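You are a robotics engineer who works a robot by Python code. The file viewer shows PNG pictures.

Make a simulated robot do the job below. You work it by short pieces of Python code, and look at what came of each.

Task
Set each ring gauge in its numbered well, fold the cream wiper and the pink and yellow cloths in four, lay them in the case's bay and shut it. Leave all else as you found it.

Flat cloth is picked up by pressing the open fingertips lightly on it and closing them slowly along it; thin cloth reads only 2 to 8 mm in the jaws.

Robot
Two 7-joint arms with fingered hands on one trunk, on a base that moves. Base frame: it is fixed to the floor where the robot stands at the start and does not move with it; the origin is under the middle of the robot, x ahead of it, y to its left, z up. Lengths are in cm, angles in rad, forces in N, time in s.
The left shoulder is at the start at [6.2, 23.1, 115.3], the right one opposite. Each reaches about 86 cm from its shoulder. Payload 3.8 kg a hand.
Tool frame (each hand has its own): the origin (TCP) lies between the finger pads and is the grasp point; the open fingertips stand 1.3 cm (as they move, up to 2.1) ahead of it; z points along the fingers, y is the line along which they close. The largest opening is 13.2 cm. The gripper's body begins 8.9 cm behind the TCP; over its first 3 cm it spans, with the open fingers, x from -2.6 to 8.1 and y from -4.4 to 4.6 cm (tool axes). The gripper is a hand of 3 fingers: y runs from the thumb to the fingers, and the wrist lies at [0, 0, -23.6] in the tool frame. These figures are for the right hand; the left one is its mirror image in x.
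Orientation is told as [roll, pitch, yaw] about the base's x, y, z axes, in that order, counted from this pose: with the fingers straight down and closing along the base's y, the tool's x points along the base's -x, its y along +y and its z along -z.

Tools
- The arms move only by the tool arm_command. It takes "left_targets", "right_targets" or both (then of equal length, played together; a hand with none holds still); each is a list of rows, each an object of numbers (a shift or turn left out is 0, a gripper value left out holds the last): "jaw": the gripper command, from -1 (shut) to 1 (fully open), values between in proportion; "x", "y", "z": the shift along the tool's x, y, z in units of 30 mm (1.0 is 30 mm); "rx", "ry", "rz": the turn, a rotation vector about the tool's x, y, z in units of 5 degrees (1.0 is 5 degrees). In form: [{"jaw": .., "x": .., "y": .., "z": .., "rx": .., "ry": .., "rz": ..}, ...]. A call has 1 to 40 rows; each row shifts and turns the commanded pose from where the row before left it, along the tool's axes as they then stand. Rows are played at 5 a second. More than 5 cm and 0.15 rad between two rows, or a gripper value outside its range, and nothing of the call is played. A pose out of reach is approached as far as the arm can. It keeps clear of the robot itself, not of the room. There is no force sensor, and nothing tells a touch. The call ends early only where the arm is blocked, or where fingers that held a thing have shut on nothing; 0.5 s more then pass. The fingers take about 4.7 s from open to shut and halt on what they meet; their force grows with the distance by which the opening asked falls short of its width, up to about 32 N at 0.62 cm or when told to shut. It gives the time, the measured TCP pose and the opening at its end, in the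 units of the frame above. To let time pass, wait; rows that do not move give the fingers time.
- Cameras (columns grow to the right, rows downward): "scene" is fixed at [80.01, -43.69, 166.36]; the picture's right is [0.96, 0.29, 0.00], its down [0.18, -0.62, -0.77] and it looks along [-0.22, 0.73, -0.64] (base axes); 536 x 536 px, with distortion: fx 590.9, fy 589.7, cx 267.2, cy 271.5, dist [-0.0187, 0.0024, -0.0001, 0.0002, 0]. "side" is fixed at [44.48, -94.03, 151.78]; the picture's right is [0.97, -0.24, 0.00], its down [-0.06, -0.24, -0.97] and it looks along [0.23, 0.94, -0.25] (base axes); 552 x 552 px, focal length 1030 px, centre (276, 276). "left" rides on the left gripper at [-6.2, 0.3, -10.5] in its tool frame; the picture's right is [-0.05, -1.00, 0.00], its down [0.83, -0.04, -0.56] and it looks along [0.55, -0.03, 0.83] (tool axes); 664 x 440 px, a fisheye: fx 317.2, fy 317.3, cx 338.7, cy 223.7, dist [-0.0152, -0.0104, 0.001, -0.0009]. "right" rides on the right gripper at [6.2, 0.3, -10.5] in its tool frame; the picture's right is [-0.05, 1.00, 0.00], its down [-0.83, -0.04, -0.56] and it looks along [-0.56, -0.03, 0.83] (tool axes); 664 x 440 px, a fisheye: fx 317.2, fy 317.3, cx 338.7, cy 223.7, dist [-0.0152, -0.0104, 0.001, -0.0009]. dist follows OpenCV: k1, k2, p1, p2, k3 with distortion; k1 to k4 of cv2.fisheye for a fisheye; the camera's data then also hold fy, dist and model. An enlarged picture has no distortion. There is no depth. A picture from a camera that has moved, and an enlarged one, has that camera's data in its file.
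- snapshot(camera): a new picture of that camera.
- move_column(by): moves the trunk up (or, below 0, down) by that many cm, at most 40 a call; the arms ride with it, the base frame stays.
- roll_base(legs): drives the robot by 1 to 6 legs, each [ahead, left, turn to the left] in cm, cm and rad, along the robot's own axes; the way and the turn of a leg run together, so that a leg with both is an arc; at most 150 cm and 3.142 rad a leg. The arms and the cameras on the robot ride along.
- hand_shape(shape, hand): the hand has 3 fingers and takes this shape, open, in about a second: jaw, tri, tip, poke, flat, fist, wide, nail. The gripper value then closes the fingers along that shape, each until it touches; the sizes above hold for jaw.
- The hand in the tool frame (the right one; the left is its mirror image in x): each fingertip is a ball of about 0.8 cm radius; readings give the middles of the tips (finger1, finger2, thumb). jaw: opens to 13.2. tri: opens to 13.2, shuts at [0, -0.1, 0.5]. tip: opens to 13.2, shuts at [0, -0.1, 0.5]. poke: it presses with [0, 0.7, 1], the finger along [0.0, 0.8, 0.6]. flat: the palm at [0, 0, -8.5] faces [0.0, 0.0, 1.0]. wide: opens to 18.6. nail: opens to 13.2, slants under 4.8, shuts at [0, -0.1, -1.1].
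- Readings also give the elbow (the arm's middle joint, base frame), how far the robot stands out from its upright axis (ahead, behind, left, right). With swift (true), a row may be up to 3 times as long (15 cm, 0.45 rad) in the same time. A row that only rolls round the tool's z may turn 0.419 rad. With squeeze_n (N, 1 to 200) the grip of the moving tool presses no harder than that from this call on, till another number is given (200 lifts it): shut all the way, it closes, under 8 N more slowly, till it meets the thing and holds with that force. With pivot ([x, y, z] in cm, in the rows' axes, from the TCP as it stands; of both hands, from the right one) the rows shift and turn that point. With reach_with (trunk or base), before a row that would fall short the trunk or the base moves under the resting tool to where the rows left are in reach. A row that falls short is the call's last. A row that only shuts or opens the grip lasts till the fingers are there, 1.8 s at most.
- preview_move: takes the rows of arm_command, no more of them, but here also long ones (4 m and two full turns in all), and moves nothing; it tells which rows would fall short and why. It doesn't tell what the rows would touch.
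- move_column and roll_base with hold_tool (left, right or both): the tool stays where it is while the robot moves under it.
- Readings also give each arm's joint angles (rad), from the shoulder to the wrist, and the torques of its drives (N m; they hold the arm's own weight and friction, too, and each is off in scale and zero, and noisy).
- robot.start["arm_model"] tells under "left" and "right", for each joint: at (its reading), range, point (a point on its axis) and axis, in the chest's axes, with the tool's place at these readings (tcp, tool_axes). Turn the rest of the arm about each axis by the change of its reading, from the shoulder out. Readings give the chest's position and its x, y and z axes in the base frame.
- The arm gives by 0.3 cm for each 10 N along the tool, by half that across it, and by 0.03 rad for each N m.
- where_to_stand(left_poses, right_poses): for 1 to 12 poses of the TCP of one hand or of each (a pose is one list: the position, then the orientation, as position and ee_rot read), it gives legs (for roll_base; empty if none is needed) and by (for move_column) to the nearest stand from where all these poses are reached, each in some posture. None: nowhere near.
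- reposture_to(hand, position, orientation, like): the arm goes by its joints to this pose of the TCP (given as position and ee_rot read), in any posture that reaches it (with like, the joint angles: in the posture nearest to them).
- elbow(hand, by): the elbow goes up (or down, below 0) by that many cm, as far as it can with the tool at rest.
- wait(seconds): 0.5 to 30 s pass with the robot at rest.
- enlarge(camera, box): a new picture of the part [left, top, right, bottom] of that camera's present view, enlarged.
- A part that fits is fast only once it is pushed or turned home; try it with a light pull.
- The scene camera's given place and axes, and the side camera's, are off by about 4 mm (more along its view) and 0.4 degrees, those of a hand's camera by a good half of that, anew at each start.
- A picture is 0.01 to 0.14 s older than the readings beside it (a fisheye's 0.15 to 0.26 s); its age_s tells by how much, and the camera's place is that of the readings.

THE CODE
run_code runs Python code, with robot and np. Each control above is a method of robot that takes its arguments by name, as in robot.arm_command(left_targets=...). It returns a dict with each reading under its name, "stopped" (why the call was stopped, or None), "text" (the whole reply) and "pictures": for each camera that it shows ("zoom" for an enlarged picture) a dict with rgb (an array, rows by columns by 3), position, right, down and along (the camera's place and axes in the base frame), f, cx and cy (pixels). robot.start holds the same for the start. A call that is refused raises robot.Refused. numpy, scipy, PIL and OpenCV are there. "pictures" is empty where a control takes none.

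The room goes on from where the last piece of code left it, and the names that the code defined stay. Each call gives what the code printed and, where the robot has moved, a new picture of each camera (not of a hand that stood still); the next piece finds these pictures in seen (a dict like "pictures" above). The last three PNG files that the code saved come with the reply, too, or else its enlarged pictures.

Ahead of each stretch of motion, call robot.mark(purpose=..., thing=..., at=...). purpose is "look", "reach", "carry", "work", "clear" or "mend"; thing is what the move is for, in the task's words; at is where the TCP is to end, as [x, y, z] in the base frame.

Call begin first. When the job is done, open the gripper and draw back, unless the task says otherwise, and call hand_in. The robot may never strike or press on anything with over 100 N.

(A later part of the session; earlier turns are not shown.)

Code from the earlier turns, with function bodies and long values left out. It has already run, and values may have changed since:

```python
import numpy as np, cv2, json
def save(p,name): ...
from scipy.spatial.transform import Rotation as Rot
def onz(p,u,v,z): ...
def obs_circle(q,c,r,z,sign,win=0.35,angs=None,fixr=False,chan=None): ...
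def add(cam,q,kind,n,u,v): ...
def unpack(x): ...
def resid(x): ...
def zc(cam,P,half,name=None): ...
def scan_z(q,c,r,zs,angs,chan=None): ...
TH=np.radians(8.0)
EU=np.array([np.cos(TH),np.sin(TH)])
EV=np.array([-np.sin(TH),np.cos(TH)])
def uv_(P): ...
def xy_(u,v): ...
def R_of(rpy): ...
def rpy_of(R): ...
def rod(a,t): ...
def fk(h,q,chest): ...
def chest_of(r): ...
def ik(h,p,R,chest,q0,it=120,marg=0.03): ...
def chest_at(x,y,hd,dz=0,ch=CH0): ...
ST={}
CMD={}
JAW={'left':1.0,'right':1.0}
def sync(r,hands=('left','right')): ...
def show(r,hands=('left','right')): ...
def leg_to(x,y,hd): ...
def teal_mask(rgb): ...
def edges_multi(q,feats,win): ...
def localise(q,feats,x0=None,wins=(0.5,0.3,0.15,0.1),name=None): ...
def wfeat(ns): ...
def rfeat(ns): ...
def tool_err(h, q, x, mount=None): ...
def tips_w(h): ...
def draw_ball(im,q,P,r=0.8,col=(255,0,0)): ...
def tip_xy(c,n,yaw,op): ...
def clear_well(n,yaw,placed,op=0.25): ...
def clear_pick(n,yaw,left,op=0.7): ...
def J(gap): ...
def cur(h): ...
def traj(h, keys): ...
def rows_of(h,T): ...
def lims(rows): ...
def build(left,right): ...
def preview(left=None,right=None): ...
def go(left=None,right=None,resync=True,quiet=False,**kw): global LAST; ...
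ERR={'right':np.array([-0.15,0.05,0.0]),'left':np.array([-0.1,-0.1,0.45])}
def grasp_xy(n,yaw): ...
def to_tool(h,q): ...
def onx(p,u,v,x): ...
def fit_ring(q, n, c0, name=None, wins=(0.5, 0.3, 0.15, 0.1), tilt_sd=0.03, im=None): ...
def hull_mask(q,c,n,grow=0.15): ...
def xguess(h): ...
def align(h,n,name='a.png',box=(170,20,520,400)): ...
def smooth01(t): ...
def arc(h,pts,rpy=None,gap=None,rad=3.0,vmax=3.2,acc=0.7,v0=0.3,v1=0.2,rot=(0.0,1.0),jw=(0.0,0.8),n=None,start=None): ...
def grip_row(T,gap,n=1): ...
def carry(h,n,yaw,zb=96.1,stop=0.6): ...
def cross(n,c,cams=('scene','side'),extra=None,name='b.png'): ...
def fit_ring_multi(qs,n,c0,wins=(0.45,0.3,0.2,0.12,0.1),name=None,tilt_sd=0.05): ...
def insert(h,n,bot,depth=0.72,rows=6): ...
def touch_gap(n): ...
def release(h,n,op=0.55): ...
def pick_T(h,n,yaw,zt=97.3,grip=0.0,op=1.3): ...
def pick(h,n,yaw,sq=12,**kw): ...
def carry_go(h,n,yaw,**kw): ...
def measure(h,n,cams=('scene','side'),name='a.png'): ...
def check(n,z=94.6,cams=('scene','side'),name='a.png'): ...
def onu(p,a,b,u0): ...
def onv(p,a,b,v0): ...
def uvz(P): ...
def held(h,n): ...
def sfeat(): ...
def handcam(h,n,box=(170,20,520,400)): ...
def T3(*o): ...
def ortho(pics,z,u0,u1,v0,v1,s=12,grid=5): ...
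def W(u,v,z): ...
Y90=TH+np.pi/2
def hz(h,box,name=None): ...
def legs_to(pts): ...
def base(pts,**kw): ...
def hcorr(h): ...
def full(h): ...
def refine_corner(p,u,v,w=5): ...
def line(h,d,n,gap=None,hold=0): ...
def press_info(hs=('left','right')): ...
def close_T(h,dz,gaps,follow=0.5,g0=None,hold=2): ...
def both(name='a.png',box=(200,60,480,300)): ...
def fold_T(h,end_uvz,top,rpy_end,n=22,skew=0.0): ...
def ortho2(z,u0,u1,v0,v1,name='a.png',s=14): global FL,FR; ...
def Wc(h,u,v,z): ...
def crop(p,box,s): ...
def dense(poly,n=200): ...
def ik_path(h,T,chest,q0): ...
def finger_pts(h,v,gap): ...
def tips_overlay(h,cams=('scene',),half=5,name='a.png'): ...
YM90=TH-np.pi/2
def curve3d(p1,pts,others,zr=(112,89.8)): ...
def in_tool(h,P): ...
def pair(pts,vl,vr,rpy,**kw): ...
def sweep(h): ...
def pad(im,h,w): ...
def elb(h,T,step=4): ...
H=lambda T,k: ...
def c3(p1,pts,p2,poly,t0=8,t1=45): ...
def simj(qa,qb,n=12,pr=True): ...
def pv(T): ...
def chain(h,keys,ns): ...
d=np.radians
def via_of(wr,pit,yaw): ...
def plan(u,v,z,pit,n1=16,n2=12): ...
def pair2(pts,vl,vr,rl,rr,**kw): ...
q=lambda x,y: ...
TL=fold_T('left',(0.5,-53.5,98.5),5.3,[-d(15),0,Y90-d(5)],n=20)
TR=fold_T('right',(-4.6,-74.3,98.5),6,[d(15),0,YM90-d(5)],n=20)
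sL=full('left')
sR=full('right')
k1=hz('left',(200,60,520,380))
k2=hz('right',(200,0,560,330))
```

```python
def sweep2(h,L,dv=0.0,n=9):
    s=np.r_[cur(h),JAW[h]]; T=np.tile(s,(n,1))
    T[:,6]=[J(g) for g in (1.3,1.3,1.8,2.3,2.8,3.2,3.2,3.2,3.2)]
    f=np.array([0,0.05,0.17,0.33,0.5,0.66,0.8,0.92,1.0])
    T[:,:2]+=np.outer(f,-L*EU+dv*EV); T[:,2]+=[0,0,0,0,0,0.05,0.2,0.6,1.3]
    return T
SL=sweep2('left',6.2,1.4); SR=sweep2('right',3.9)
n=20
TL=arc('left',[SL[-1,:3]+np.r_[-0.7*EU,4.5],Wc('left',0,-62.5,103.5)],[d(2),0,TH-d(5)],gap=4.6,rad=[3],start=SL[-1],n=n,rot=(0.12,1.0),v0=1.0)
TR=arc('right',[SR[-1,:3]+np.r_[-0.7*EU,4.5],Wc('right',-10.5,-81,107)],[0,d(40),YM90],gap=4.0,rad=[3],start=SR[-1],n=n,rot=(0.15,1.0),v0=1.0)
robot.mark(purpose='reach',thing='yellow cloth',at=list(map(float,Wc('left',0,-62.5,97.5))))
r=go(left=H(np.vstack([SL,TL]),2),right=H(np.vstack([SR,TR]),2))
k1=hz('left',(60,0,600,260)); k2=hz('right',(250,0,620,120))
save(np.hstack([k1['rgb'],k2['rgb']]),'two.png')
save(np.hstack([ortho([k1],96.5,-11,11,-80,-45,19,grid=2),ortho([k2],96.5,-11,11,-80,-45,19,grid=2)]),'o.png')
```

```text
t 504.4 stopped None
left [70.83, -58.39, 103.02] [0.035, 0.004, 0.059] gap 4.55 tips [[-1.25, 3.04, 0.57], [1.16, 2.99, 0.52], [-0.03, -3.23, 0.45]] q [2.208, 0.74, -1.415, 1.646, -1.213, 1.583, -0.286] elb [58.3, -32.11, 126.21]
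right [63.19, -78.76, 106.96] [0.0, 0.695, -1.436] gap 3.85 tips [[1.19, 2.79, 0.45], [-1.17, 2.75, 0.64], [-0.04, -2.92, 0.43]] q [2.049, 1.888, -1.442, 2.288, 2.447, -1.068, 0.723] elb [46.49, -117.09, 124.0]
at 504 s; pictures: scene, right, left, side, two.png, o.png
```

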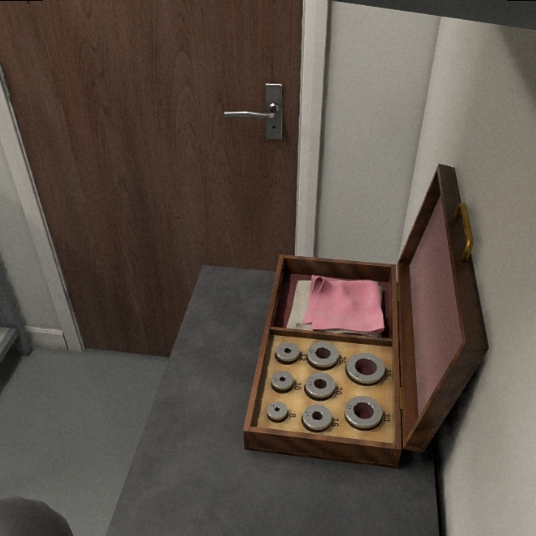

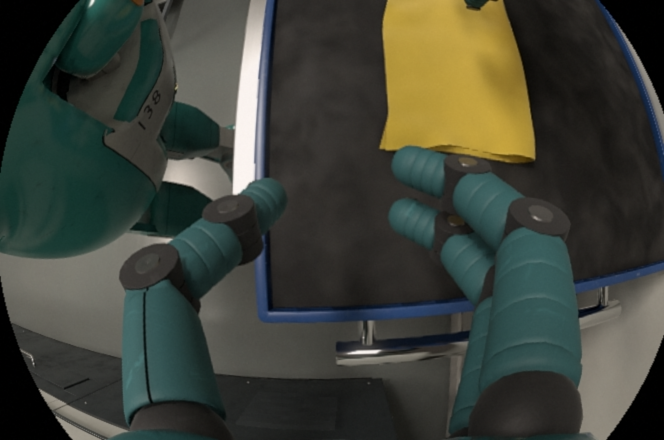

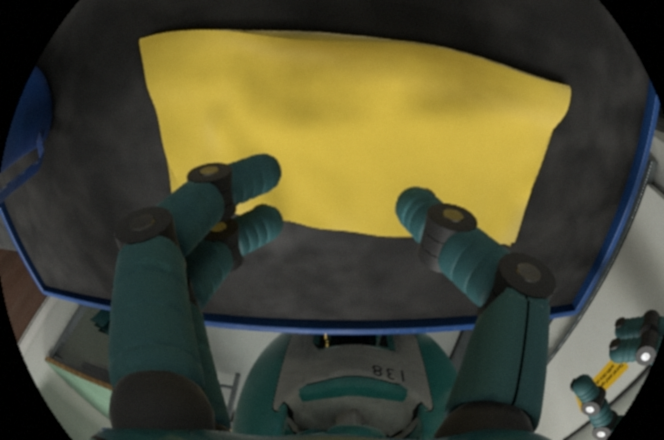

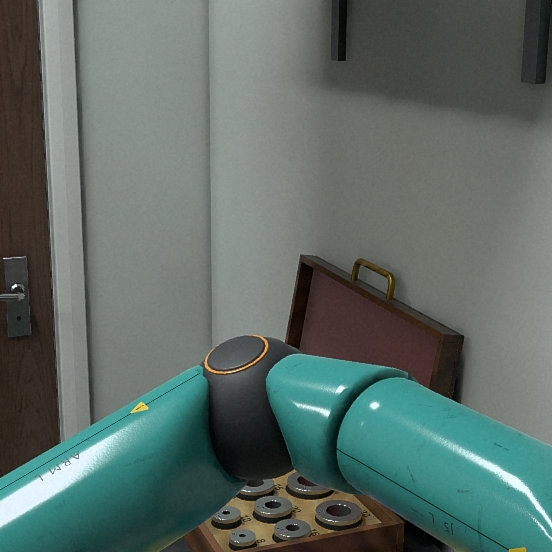

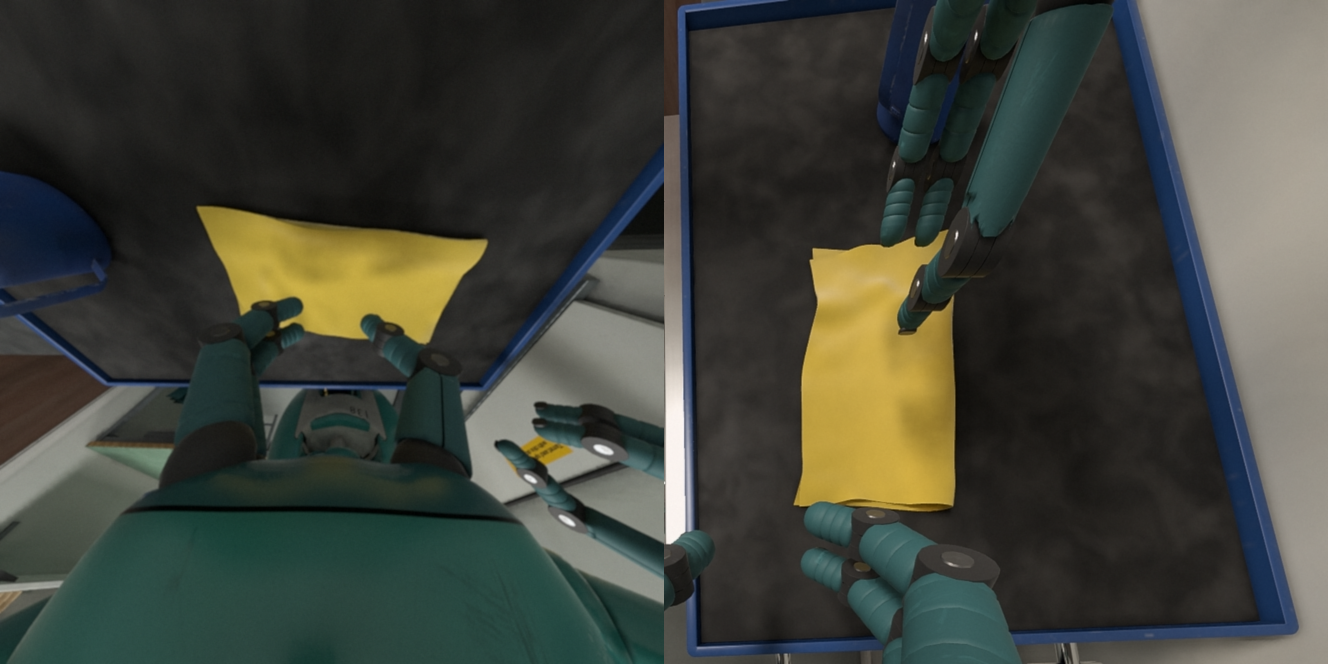

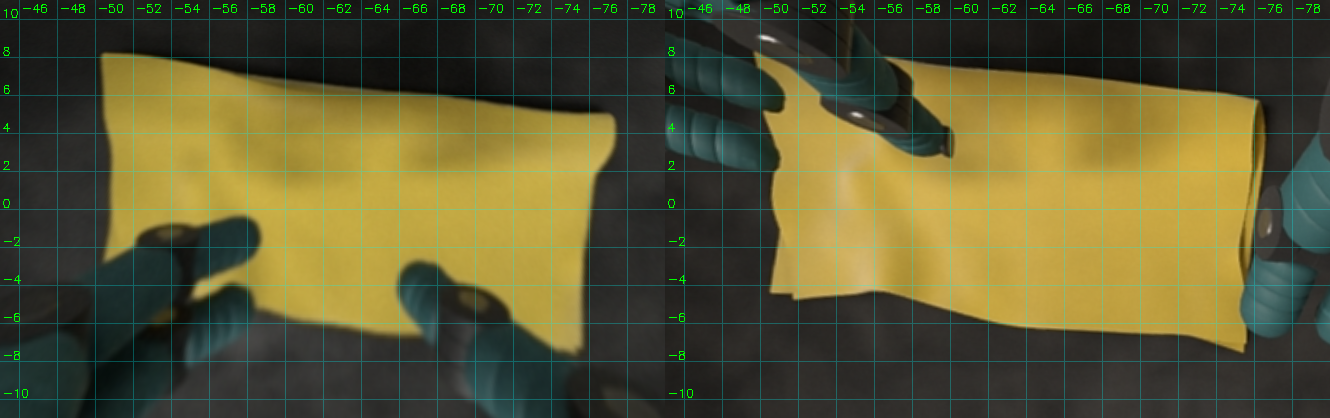

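```python
yw=TH-d(6.5); tgt=Wc('left',2.2,-63.3,96.88+0.42)
robot.mark(purpose='work',thing='yellow cloth',at=list(map(float,tgt)))
T1=traj('left',[(5,np.r_[tgt[:2],98.6],[d(1.6),0,yw],4.7),(5,tgt)])
s=T1[-1]; gaps=[4.7,4.3,3.9,3.5,3.1,2.8,2.8,2.8]
T2=np.tile(s,(len(gaps),1)); T2[:,6]=[J(g) for g in gaps]
r=go(left=np.vstack([T1,T2]),resync=False,squeeze_n=25)
press_info(('left',))
k1=hz('left',(60,0,600,260)); k2=hz('right',(300,0,600,120))
save(np.hstack([k1['rgb'],k2['rgb']]),'two.png')
```

```text
t 509.4 stopped None
left [73.1, -59.02, 96.93] [0.028, -0.003, 0.024] gap 1.33 tips [[-1.22, 1.35, 0.41], [1.21, 1.21, 0.41], [0.02, -1.21, 0.19]] q [2.11, 0.679, -1.463, 1.602, -1.319, 1.496, -0.34] elb [59.7, -32.99, 122.69]
left measured-commanded [ 0.05 -0.01  0.05] tips z [np.float64(96.98), np.float64(96.97), np.float64(97.13)] torques [10.51, 6.07, 5.94, -2.35, 0.06, 0.03, 0.02]
at 509 s; pictures: scene, left, side, two.png
```

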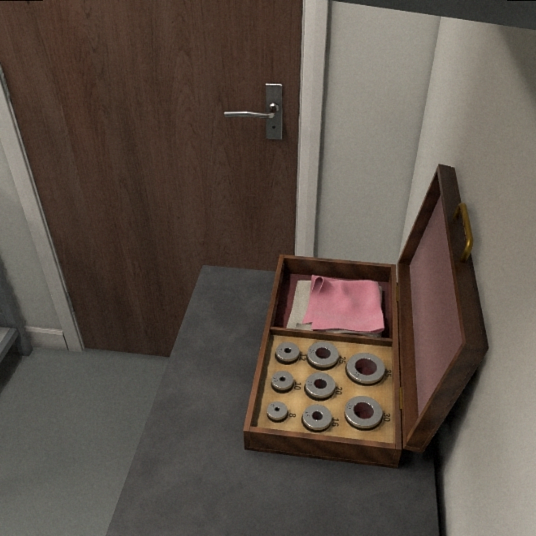

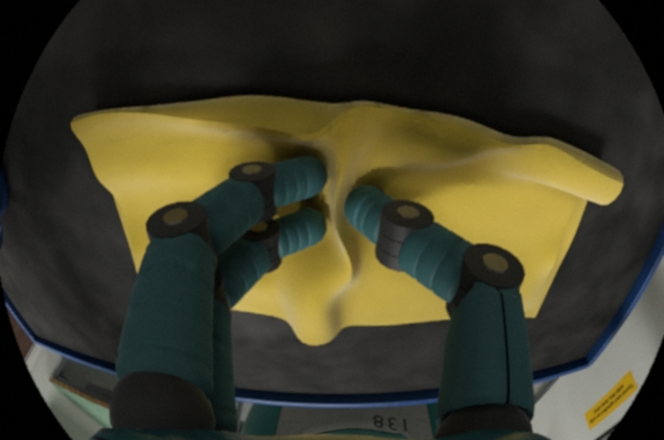

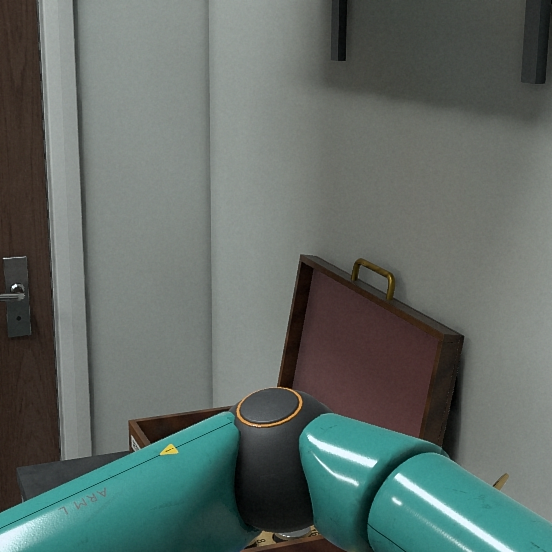

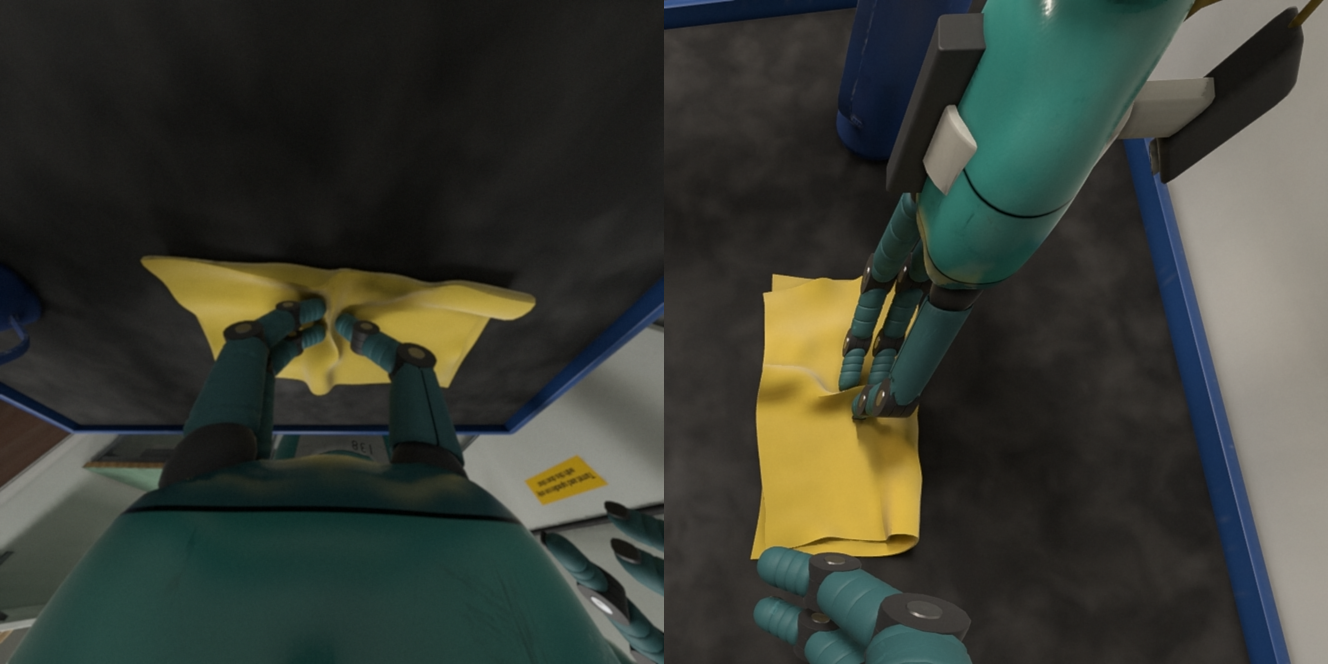

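```python
robot.mark(purpose='mend',thing='yellow cloth',at=list(map(float,CMD['left'][0])))
s=np.r_[cur('left'),JAW['left']]; gaps=[2.0,2.5,3.0,3.5,4.0,4.5,4.9,4.9,4.9,4.9]
T2=np.tile(s,(len(gaps),1)); T2[:,6]=[J(g) for g in gaps]
r=go(left=T2,resync=False)
press_info(('left',))
k1=hz('left',(60,0,600,260)); k2=hz('right',(300,0,600,120))
save(np.hstack([k1['rgb'],k2['rgb']]),'two.png')
```

```text
t 512.5 stopped None
left [73.09, -59.01, 96.91] [0.028, -0.005, 0.024] gap 2.18 tips [[-1.14, 1.06, 0.24], [1.25, 1.33, 0.38], [-0.05, -1.81, 0.2]] q [2.11, 0.679, -1.463, 1.602, -1.319, 1.496, -0.34] elb [59.7, -32.99, 122.69]
left measured-commanded [ 0.04 -0.    0.03] tips z [np.float64(97.13), np.float64(96.98), np.float64(97.08)] torques [10.53, 5.89, 6.43, -2.52, 0.05, -0.02, 0.04]
at 513 s; pictures: scene, left, side, two.png
```

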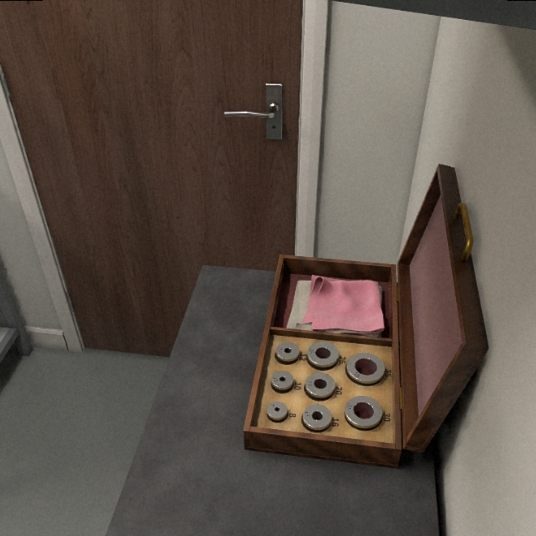

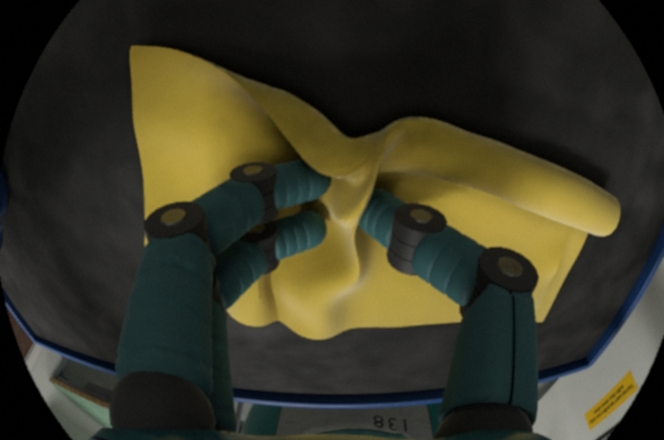

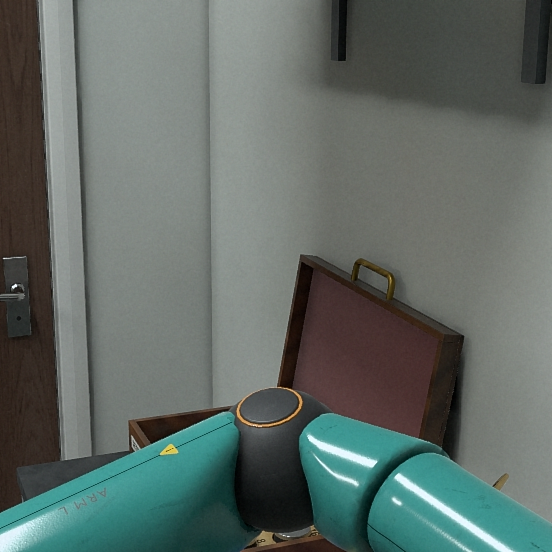

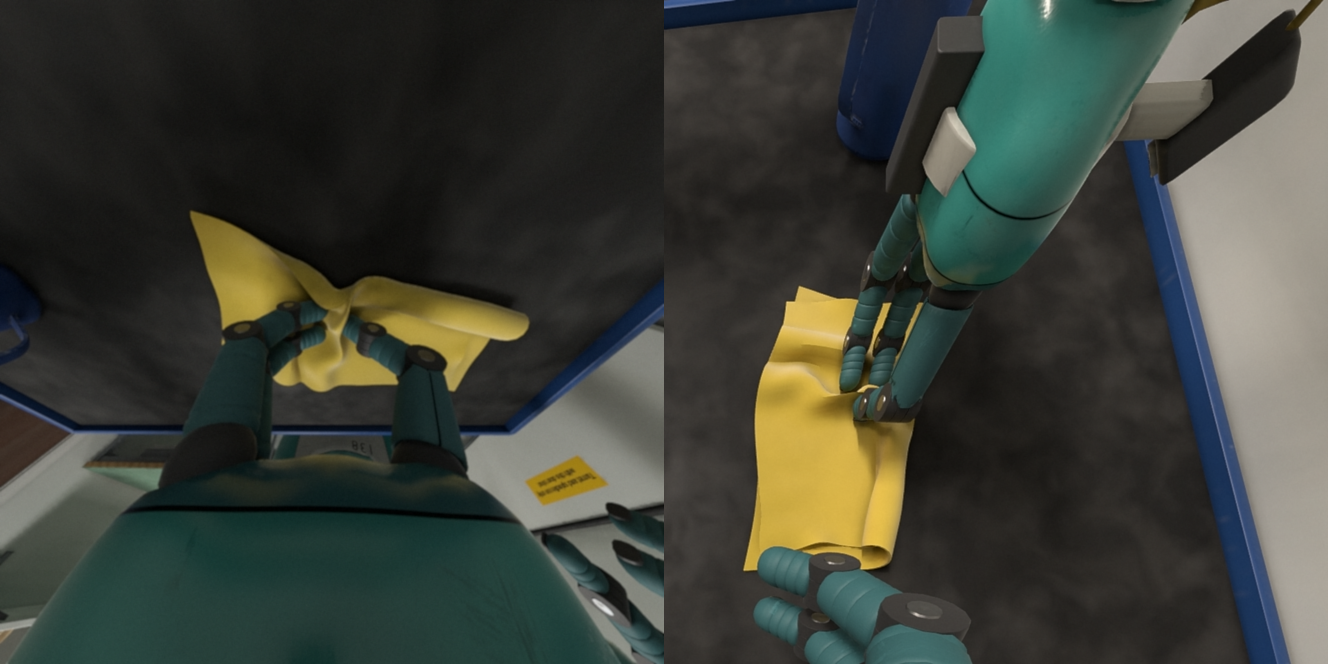

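```python
a=hz('left',(230,90,450,340)); b=hz('right',(360,0,520,80))
save(np.hstack([a['rgb'],b['rgb']]),'two.png')
k1=hz('left',(60,0,600,260)); k2=hz('right',(300,0,600,120))
save(np.hstack([ortho([k1],96.6,-11,13,-80,-45,19,grid=2),ortho([k2],96.6,-11,13,-80,-45,19,grid=2)]),'o.png')
```

```text
at 513 s; pictures: two.png, o.png
```

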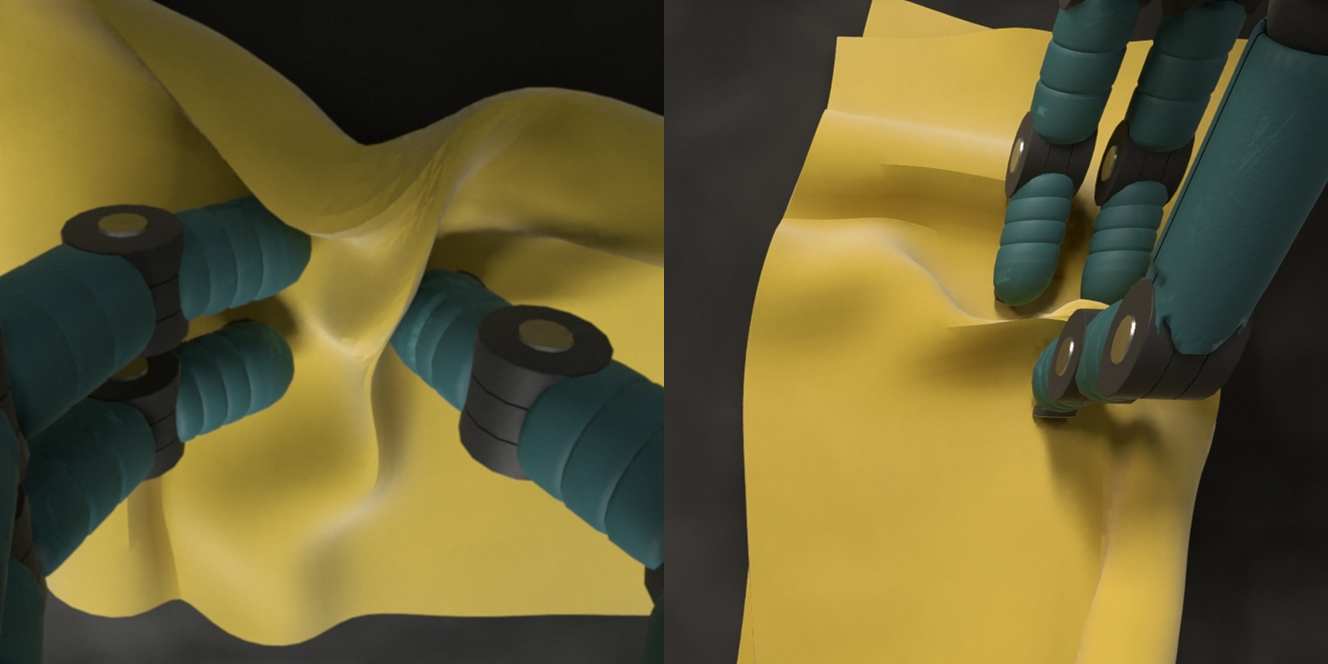

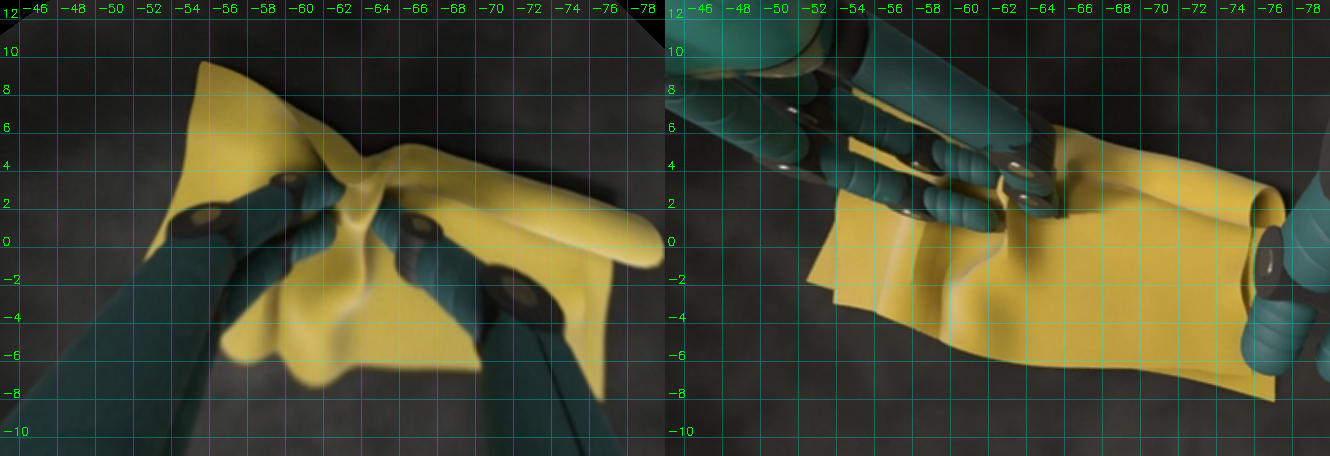

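```python
sync(LAST,('left',))
p=CMD['left'][0]
robot.mark(purpose='mend',thing='yellow cloth',at=list(map(float,p+[0,0,6.5])))
T=traj('left',[(4,p+[0,0,1.2],None,4.9),(6,p+np.r_[-1.0*EU,6.5],[0,0,yw],4.0)])
r=go(left=H(T,3))
k1=hz('left',(60,0,600,260)); k2=hz('right',(300,0,600,120))
save(np.hstack([k1['rgb'],k2['rgb']]),'two.png')
save(np.hstack([ortho([k1],96.6,-11,13,-80,-45,19,grid=2),ortho([k2],96.6,-11,13,-80,-45,19,grid=2)]),'o.png')
```

```text
t 515.5 stopped None
left [72.09, -59.14, 103.4] [0.002, 0.004, 0.026] gap 4.07 tips [[-1.26, 2.78, 0.48], [1.19, 2.82, 0.5], [-0.04, -2.9, 0.42]] q [2.201, 0.721, -1.405, 1.588, -1.213, 1.573, -0.354] elb [58.51, -32.6, 126.01]
at 516 s; pictures: scene, left, side, two.png, o.png
```

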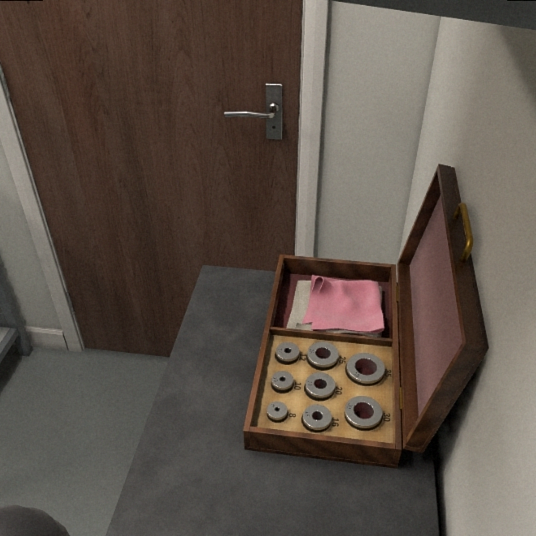

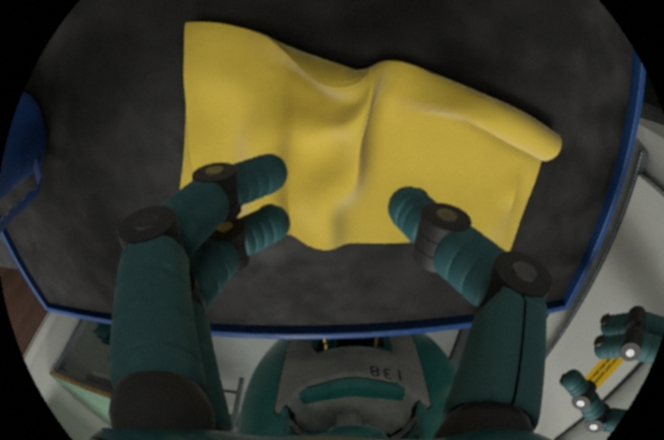

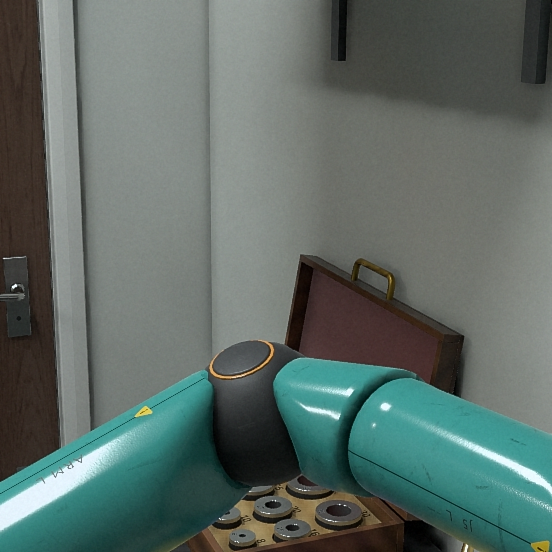

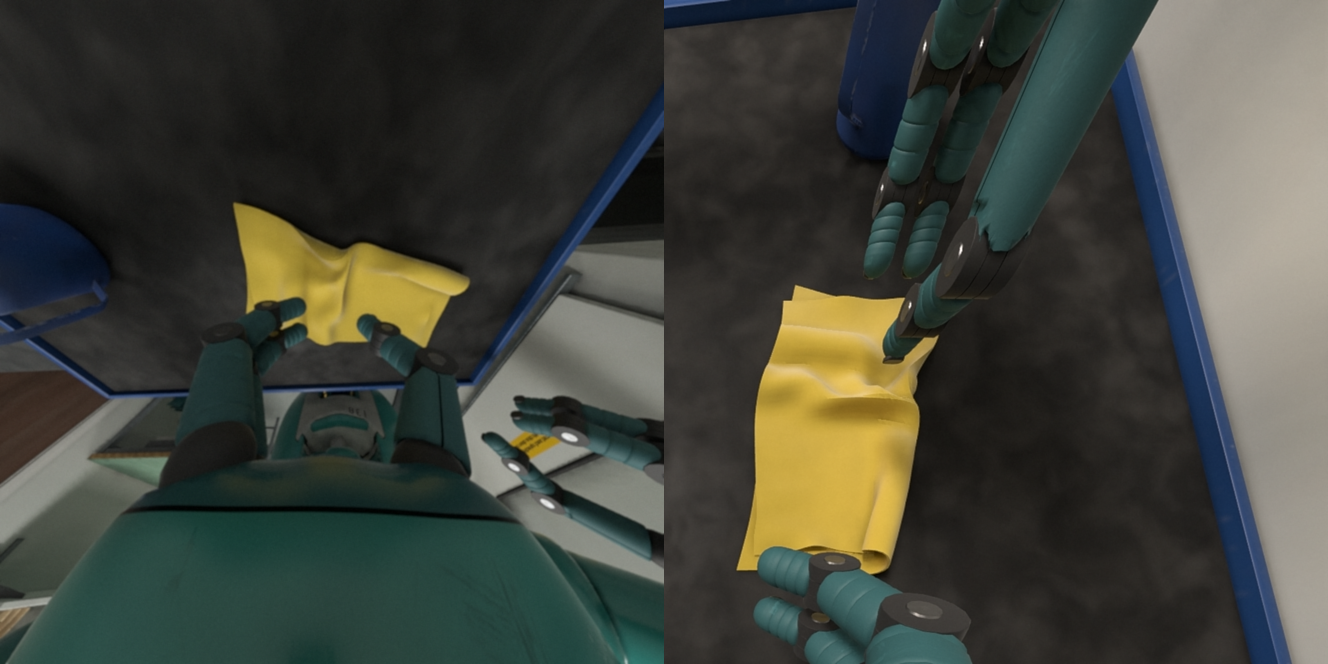

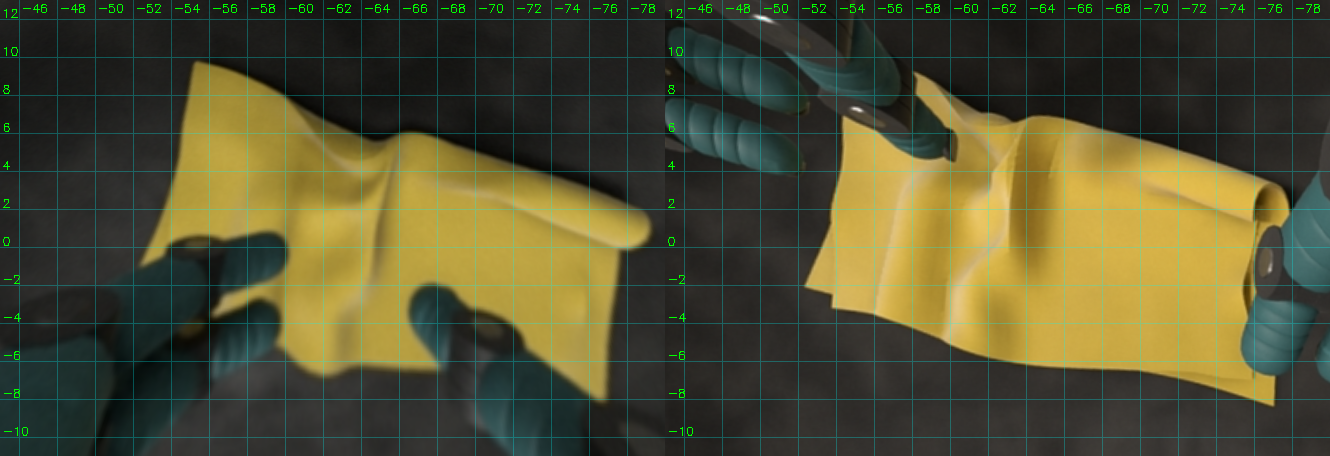

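```python
e1_=hz('right',(380,110,560,200)); e2_=hz('left',(480,100,590,260))
save(np.hstack([e1_['rgb'],e2_['rgb']]),'two.png')
e3_=hz('right',(470,130,540,190),'r.png')
```

```text
at 516 s; pictures: two.png, r.png
```

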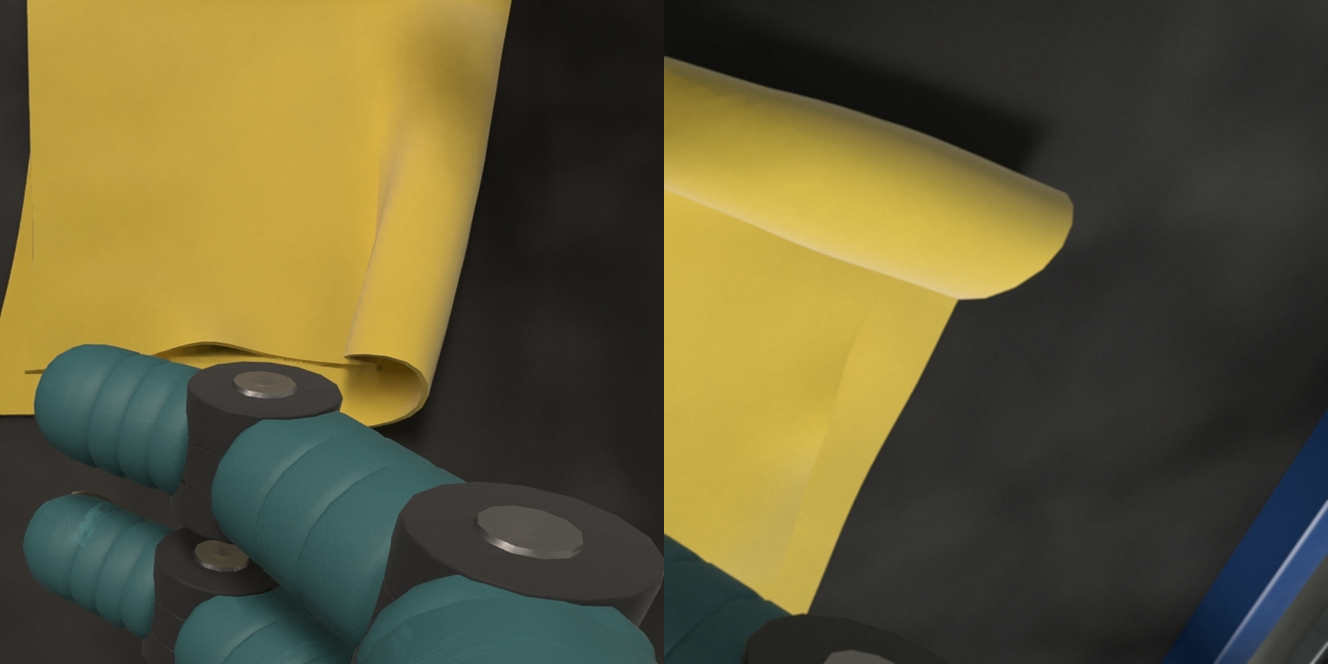

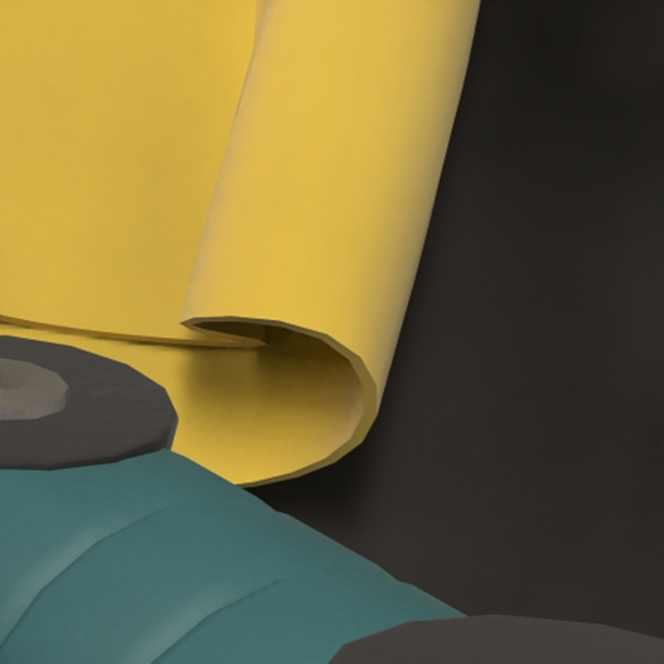

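```python
print('roll far/top',T3((e3_,372,385),(e2_,1073-664,208)))
print('roll top',T3((e3_,300,324),(e2_,1045-664,268)))
print('roll near',T3((e3_,186,322),(e2_,965-664,298)))
for v in (-76.8,):
    print([np.round(uvz(onv(e3_,*p,v)),1) for p in [(240,486),(330,462),(376,410),(345,345),(260,319),(186,322),(265,343),(100,333)]])
print('bottom near right',uvz(onz(k2,737-664,570,96.3)),'top near right',uvz(onz(e1_,25,372,96.45)))
print('bottom near left',uvz(onz(k2,796-664,286,96.3)),'top near left',uvz(onz(k2,784-664,301,96.45)),'far left',uvz(onz(k1,234,203,97.0)))
for z in (97.3,):
    print([np.round(uvz(onz(e1_,*p,z)),1) for p in [(347,355),(365,280),(385,200),(430,390),(455,280),(475,200)]])
```

```text
roll far/top (array([  2.22, -77.38,  98.53]), [0.05, 0.05])
roll top (array([  1.35, -76.89,  99.  ]), [0.1, 0.1])
roll near (array([  0.6 , -76.49,  98.16]), [0.01, 0.01])
[array([  4.3, -76.8,  92.1]), array([  4.8, -76.8,  93.2]), array([  4. , -76.8,  95.5]), array([  2.2, -76.8,  98.1]), array([  0.8, -76.8,  99.1]), array([  0.1, -76.8,  99.1]), array([  1.3, -76.8,  98.3]), array([ -0.7, -76.8,  98.9])]
bottom near right [ -8.27 -76.96  96.3 ] top near right [ -6.9  -75.92  96.45]
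bottom near left [ -1.88 -52.05  96.3 ] top near left [ -3.05 -53.63  96.45] far left [  9.68 -55.51  97.  ]
[array([  1.1, -76.2,  97.3]), array([  1.7, -74.2,  97.3]), array([  2.4, -72.1,  97.3]), array([  3. , -77.2,  97.3]), array([  3.9, -74.4,  97.3]), array([  4.7, -72.3,  97.3])]
at 516 s; pictures: none, as the robot has not moved
```

```python
from scipy.spatial.transform import Slerp
def spin_T(h,pts,R1,n,via=None,rot=(0,1),start=None,**kw):
    T=arc(h,pts,None,n=n,start=start,**kw); s0=np.r_[cur(h),JAW[h]] if start is None else np.array(start); R0=R_of(s0[3:6])
    Rs=[R0]+([] if via is None else list(via))+[R1]; rr=Rot.from_matrix(np.array(Rs))
    ang=np.r_[0,np.cumsum([(rr[i].inv()*rr[i+1]).magnitude()+1e-6 for i in range(len(Rs)-1)])]
    f=np.clip((np.arange(1,n+1)/n-rot[0])/(rot[1]-rot[0]),0,1); f=0.55*f+0.45*smooth01(f)
    M=Slerp(ang/ang[-1],rr)(np.clip(f,0,1)).as_matrix(); y=s0[5]
    for i,Rm in enumerate(M):
        e=rpy_of(Rm); e[2]=y+(e[2]-y+np.pi)%(2*np.pi)-np.pi; y=e[2]; T[i,3:6]=e
    return T
rpL=[d(15),d(20),Y90-d(18)]; G=Wc('left',2.3,-74.7,98.2); Rg=R_of(rpL)
T1=arc('left',[G-4.5*Rg[:,2]+[0,0,0.8],G],rpL,gap=3.5,rad=[3],rot=(0,0.8),n=22)
T2=np.tile(T1[-1],(8,1)); T2[:,6]=[J(g) for g in (2.9,2.3,1.7,1.1,0.5,0,0,0)]
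TL=np.vstack([T1,T2])
Rr=R_of([0,-d(55),Y90]); Rmid=R_of([d(47),0,TH])
TR=spin_T('right',[Wc('right',-5.5,-83.5,108)],Rr,28,via=[Rmid],gap=4.5); TR=H(TR,2)
elb('left',TL,10); elb('right',TR,7)
T_,a_=build(TL,TR); print({k:lims(v) for k,v in a_.items()}); t=robot.preview_move(**a_)['text']; print(t); print(np.round(Rmid[:,2],2),np.round(Rmid[:,0],2))
```

```text
left 9 [ 2.35  0.38 -1.76  0.98 -0.73  1.6   0.1 ] 0.0 elb [ -9.42 -46.52 127.22] wr [  9.12 -69.94 125.7 ]
left 19 [ 2.17  0.38 -1.62  1.   -0.74  1.44  0.6 ] 0.0 elb [ -7.44 -45.02 122.04] wr [ 10.52 -68.81 119.56]
left 29 [ 2.16  0.38 -1.61  1.01 -0.76  1.44  0.61] 0.0 elb [ -7.33 -44.93 121.65] wr [ 10.42 -68.88 119.23]
right 6 [ 2.1   1.91 -1.54  2.27  2.48 -1.03 -0.01] 0.0 elb [ -32.94 -117.01  123.92] wr [-10.11 -97.7  124.49]
right 13 [ 2.1   1.89 -1.6   2.16  2.58 -1.05 -1.08] 0.0 elb [ -32.12 -116.89  123.85] wr [ -7.53 -99.86 123.68]
right 20 [ 2.13  1.9  -1.69  2.11  2.67 -1.02 -2.12] 0.0 elb [ -32.47 -117.01  123.66] wr [  -6.73 -101.83  122.49]
right 27 [ 1.51  1.87 -1.08  2.05  2.75 -1.06 -2.83] 0.0 elb [ -31.71 -117.16  122.61] wr [  -5.42 -102.95  121.55]
right 29 [ 0.72  1.32  0.13  2.    2.25 -1.43 -2.31] 0.0 elb [ -27.12 -116.57  106.13] wr [  -5.41 -102.95  121.55]
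{'left_targets': (np.float64(1.2161777037948398), np.float64(0.11859770009464399)), 'right_targets': (np.float64(0.34883394482393515), np.float64(0.137853098421429))}
every row is in reach
left fingertips at the last pose, as now bent (base frame): [[72.2, -68.6, 97.5], [71.8, -70.8, 98.3], [77.3, -71.2, 96.6]]
right fingertips at the last pose, as now bent (base frame): [[65.7, -81.1, 106.7], [65.5, -79.7, 108.6], [71.3, -79.6, 107.7]]
[-0.1   0.72 -0.68] [-0.99 -0.14  0.  ]
at 516 s; pictures: scene, side
```

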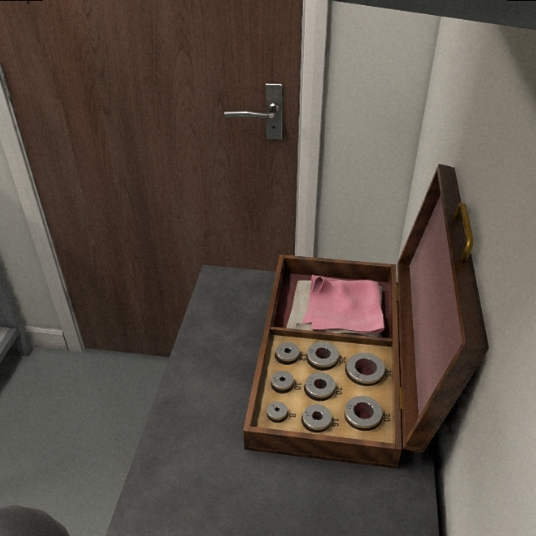

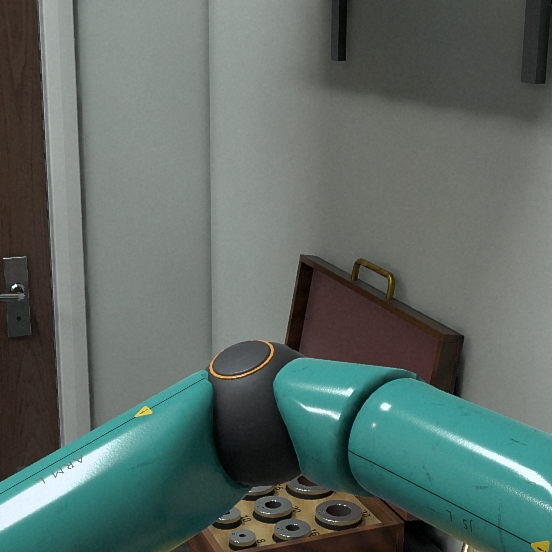

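```python
Rr2=Slerp([0,1],Rot.from_matrix(np.array([R_of([d(55),0,TH]),Rr])))([0.6]).as_matrix()[0]
TR=spin_T('right',[Wc('right',-6,-83,108)],Rr2,26,via=[Rmid],gap=4.5); TR=H(TR,4)
robot.mark(purpose='reach',thing='yellow cloth',at=list(map(float,G)))
r=go(left=TL,right=TR,squeeze_n=25)
a=hz('left',(200,60,480,340)); b=hz('right',(160,0,520,240))
save(np.hstack([a['rgb'],b['rgb']]),'two.png')
```

```text
t 522.3 stopped None
left [74.77, -70.3, 97.7] [0.262, 0.349, 1.391] gap 0.74 tips [[-1.23, 0.83, 0.28], [1.22, 0.77, 0.43], [-0.03, -0.72, 0.2]] q [2.094, 0.377, -1.47, 1.0, -0.894, 1.504, 0.653] elb [61.48, -42.11, 119.8]
right [67.84, -80.0, 107.95] [0.698, -0.718, 0.808] gap 4.44 tips [[1.19, 2.98, 0.48], [-1.31, 3.07, 0.56], [0.01, -3.25, 0.41]] q [1.787, 1.881, -1.367, 2.079, 2.747, -1.037, -2.199] elb [46.91, -117.31, 123.2]
at 522 s; pictures: scene, right, left, side, two.png
```

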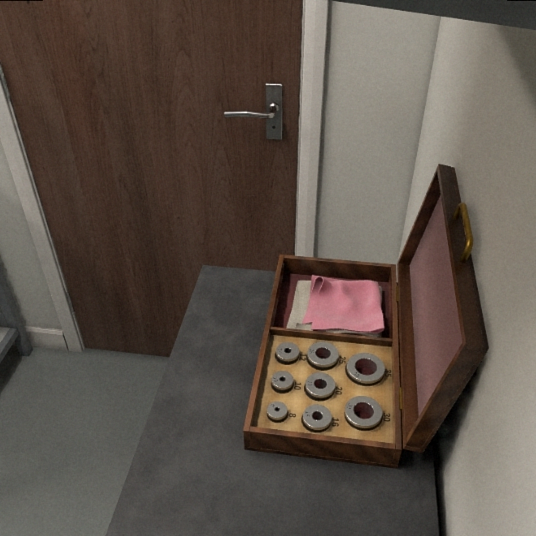

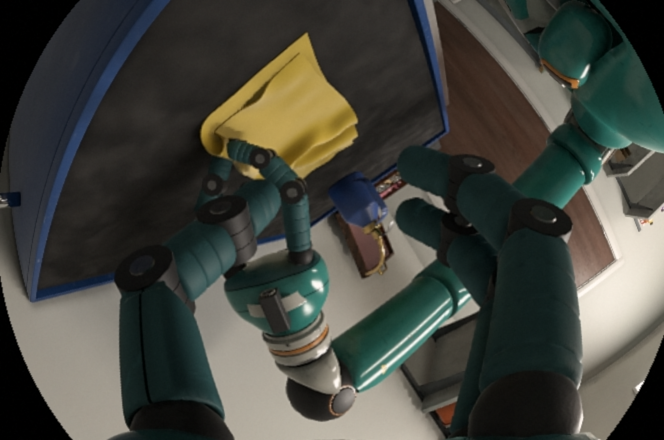

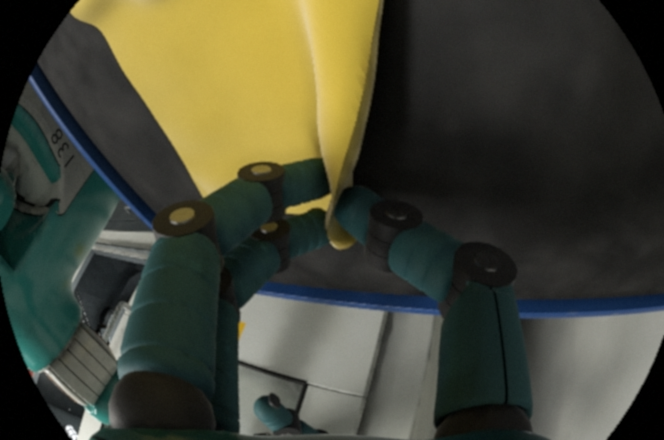

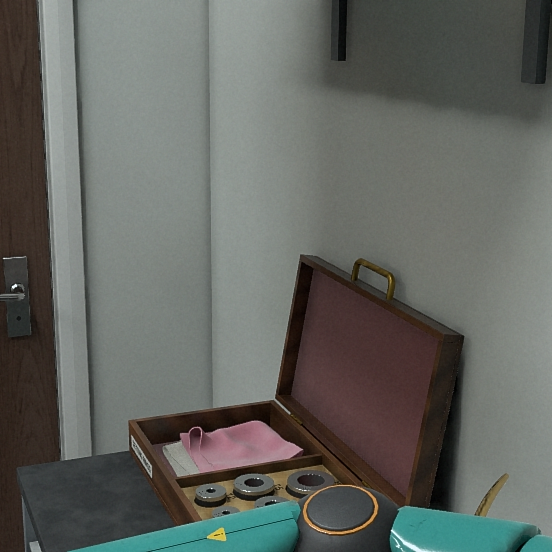

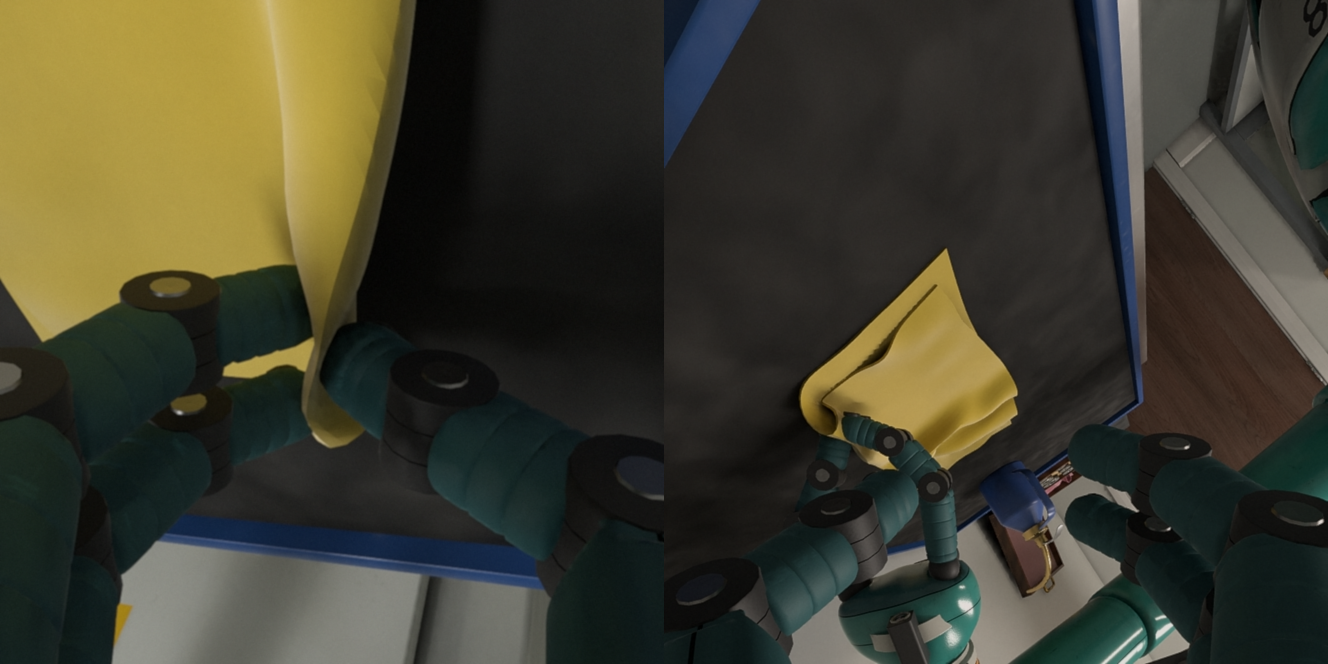

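```python
end=Wc('left',0.3,-72.8,106.6)
robot.mark(purpose='work',thing='yellow cloth',at=list(map(float,end)))
T=arc('left',[Wc('left',2.3,-74.2,102.5),end],[d(25),d(20),Y90-d(15)],rad=[4],vmax=1.3)
r=go(left=H(T,3))
a=hz('left',(60,40,480,440)); b=hz('right',(170,0,420,240))
save(np.hstack([a['rgb'],b['rgb']]),'two.png')
```

```text
t 524.9 stopped None
left [72.44, -68.69, 106.18] [0.437, 0.345, 1.456] gap 0.7 tips [[-1.23, 0.83, 0.28], [1.22, 0.77, 0.43], [-0.03, -0.72, 0.2]] q [2.183, 0.374, -1.405, 0.864, -0.756, 1.775, 0.705] elb [60.91, -43.1, 122.79]
at 525 s; pictures: scene, left, side, two.png
```

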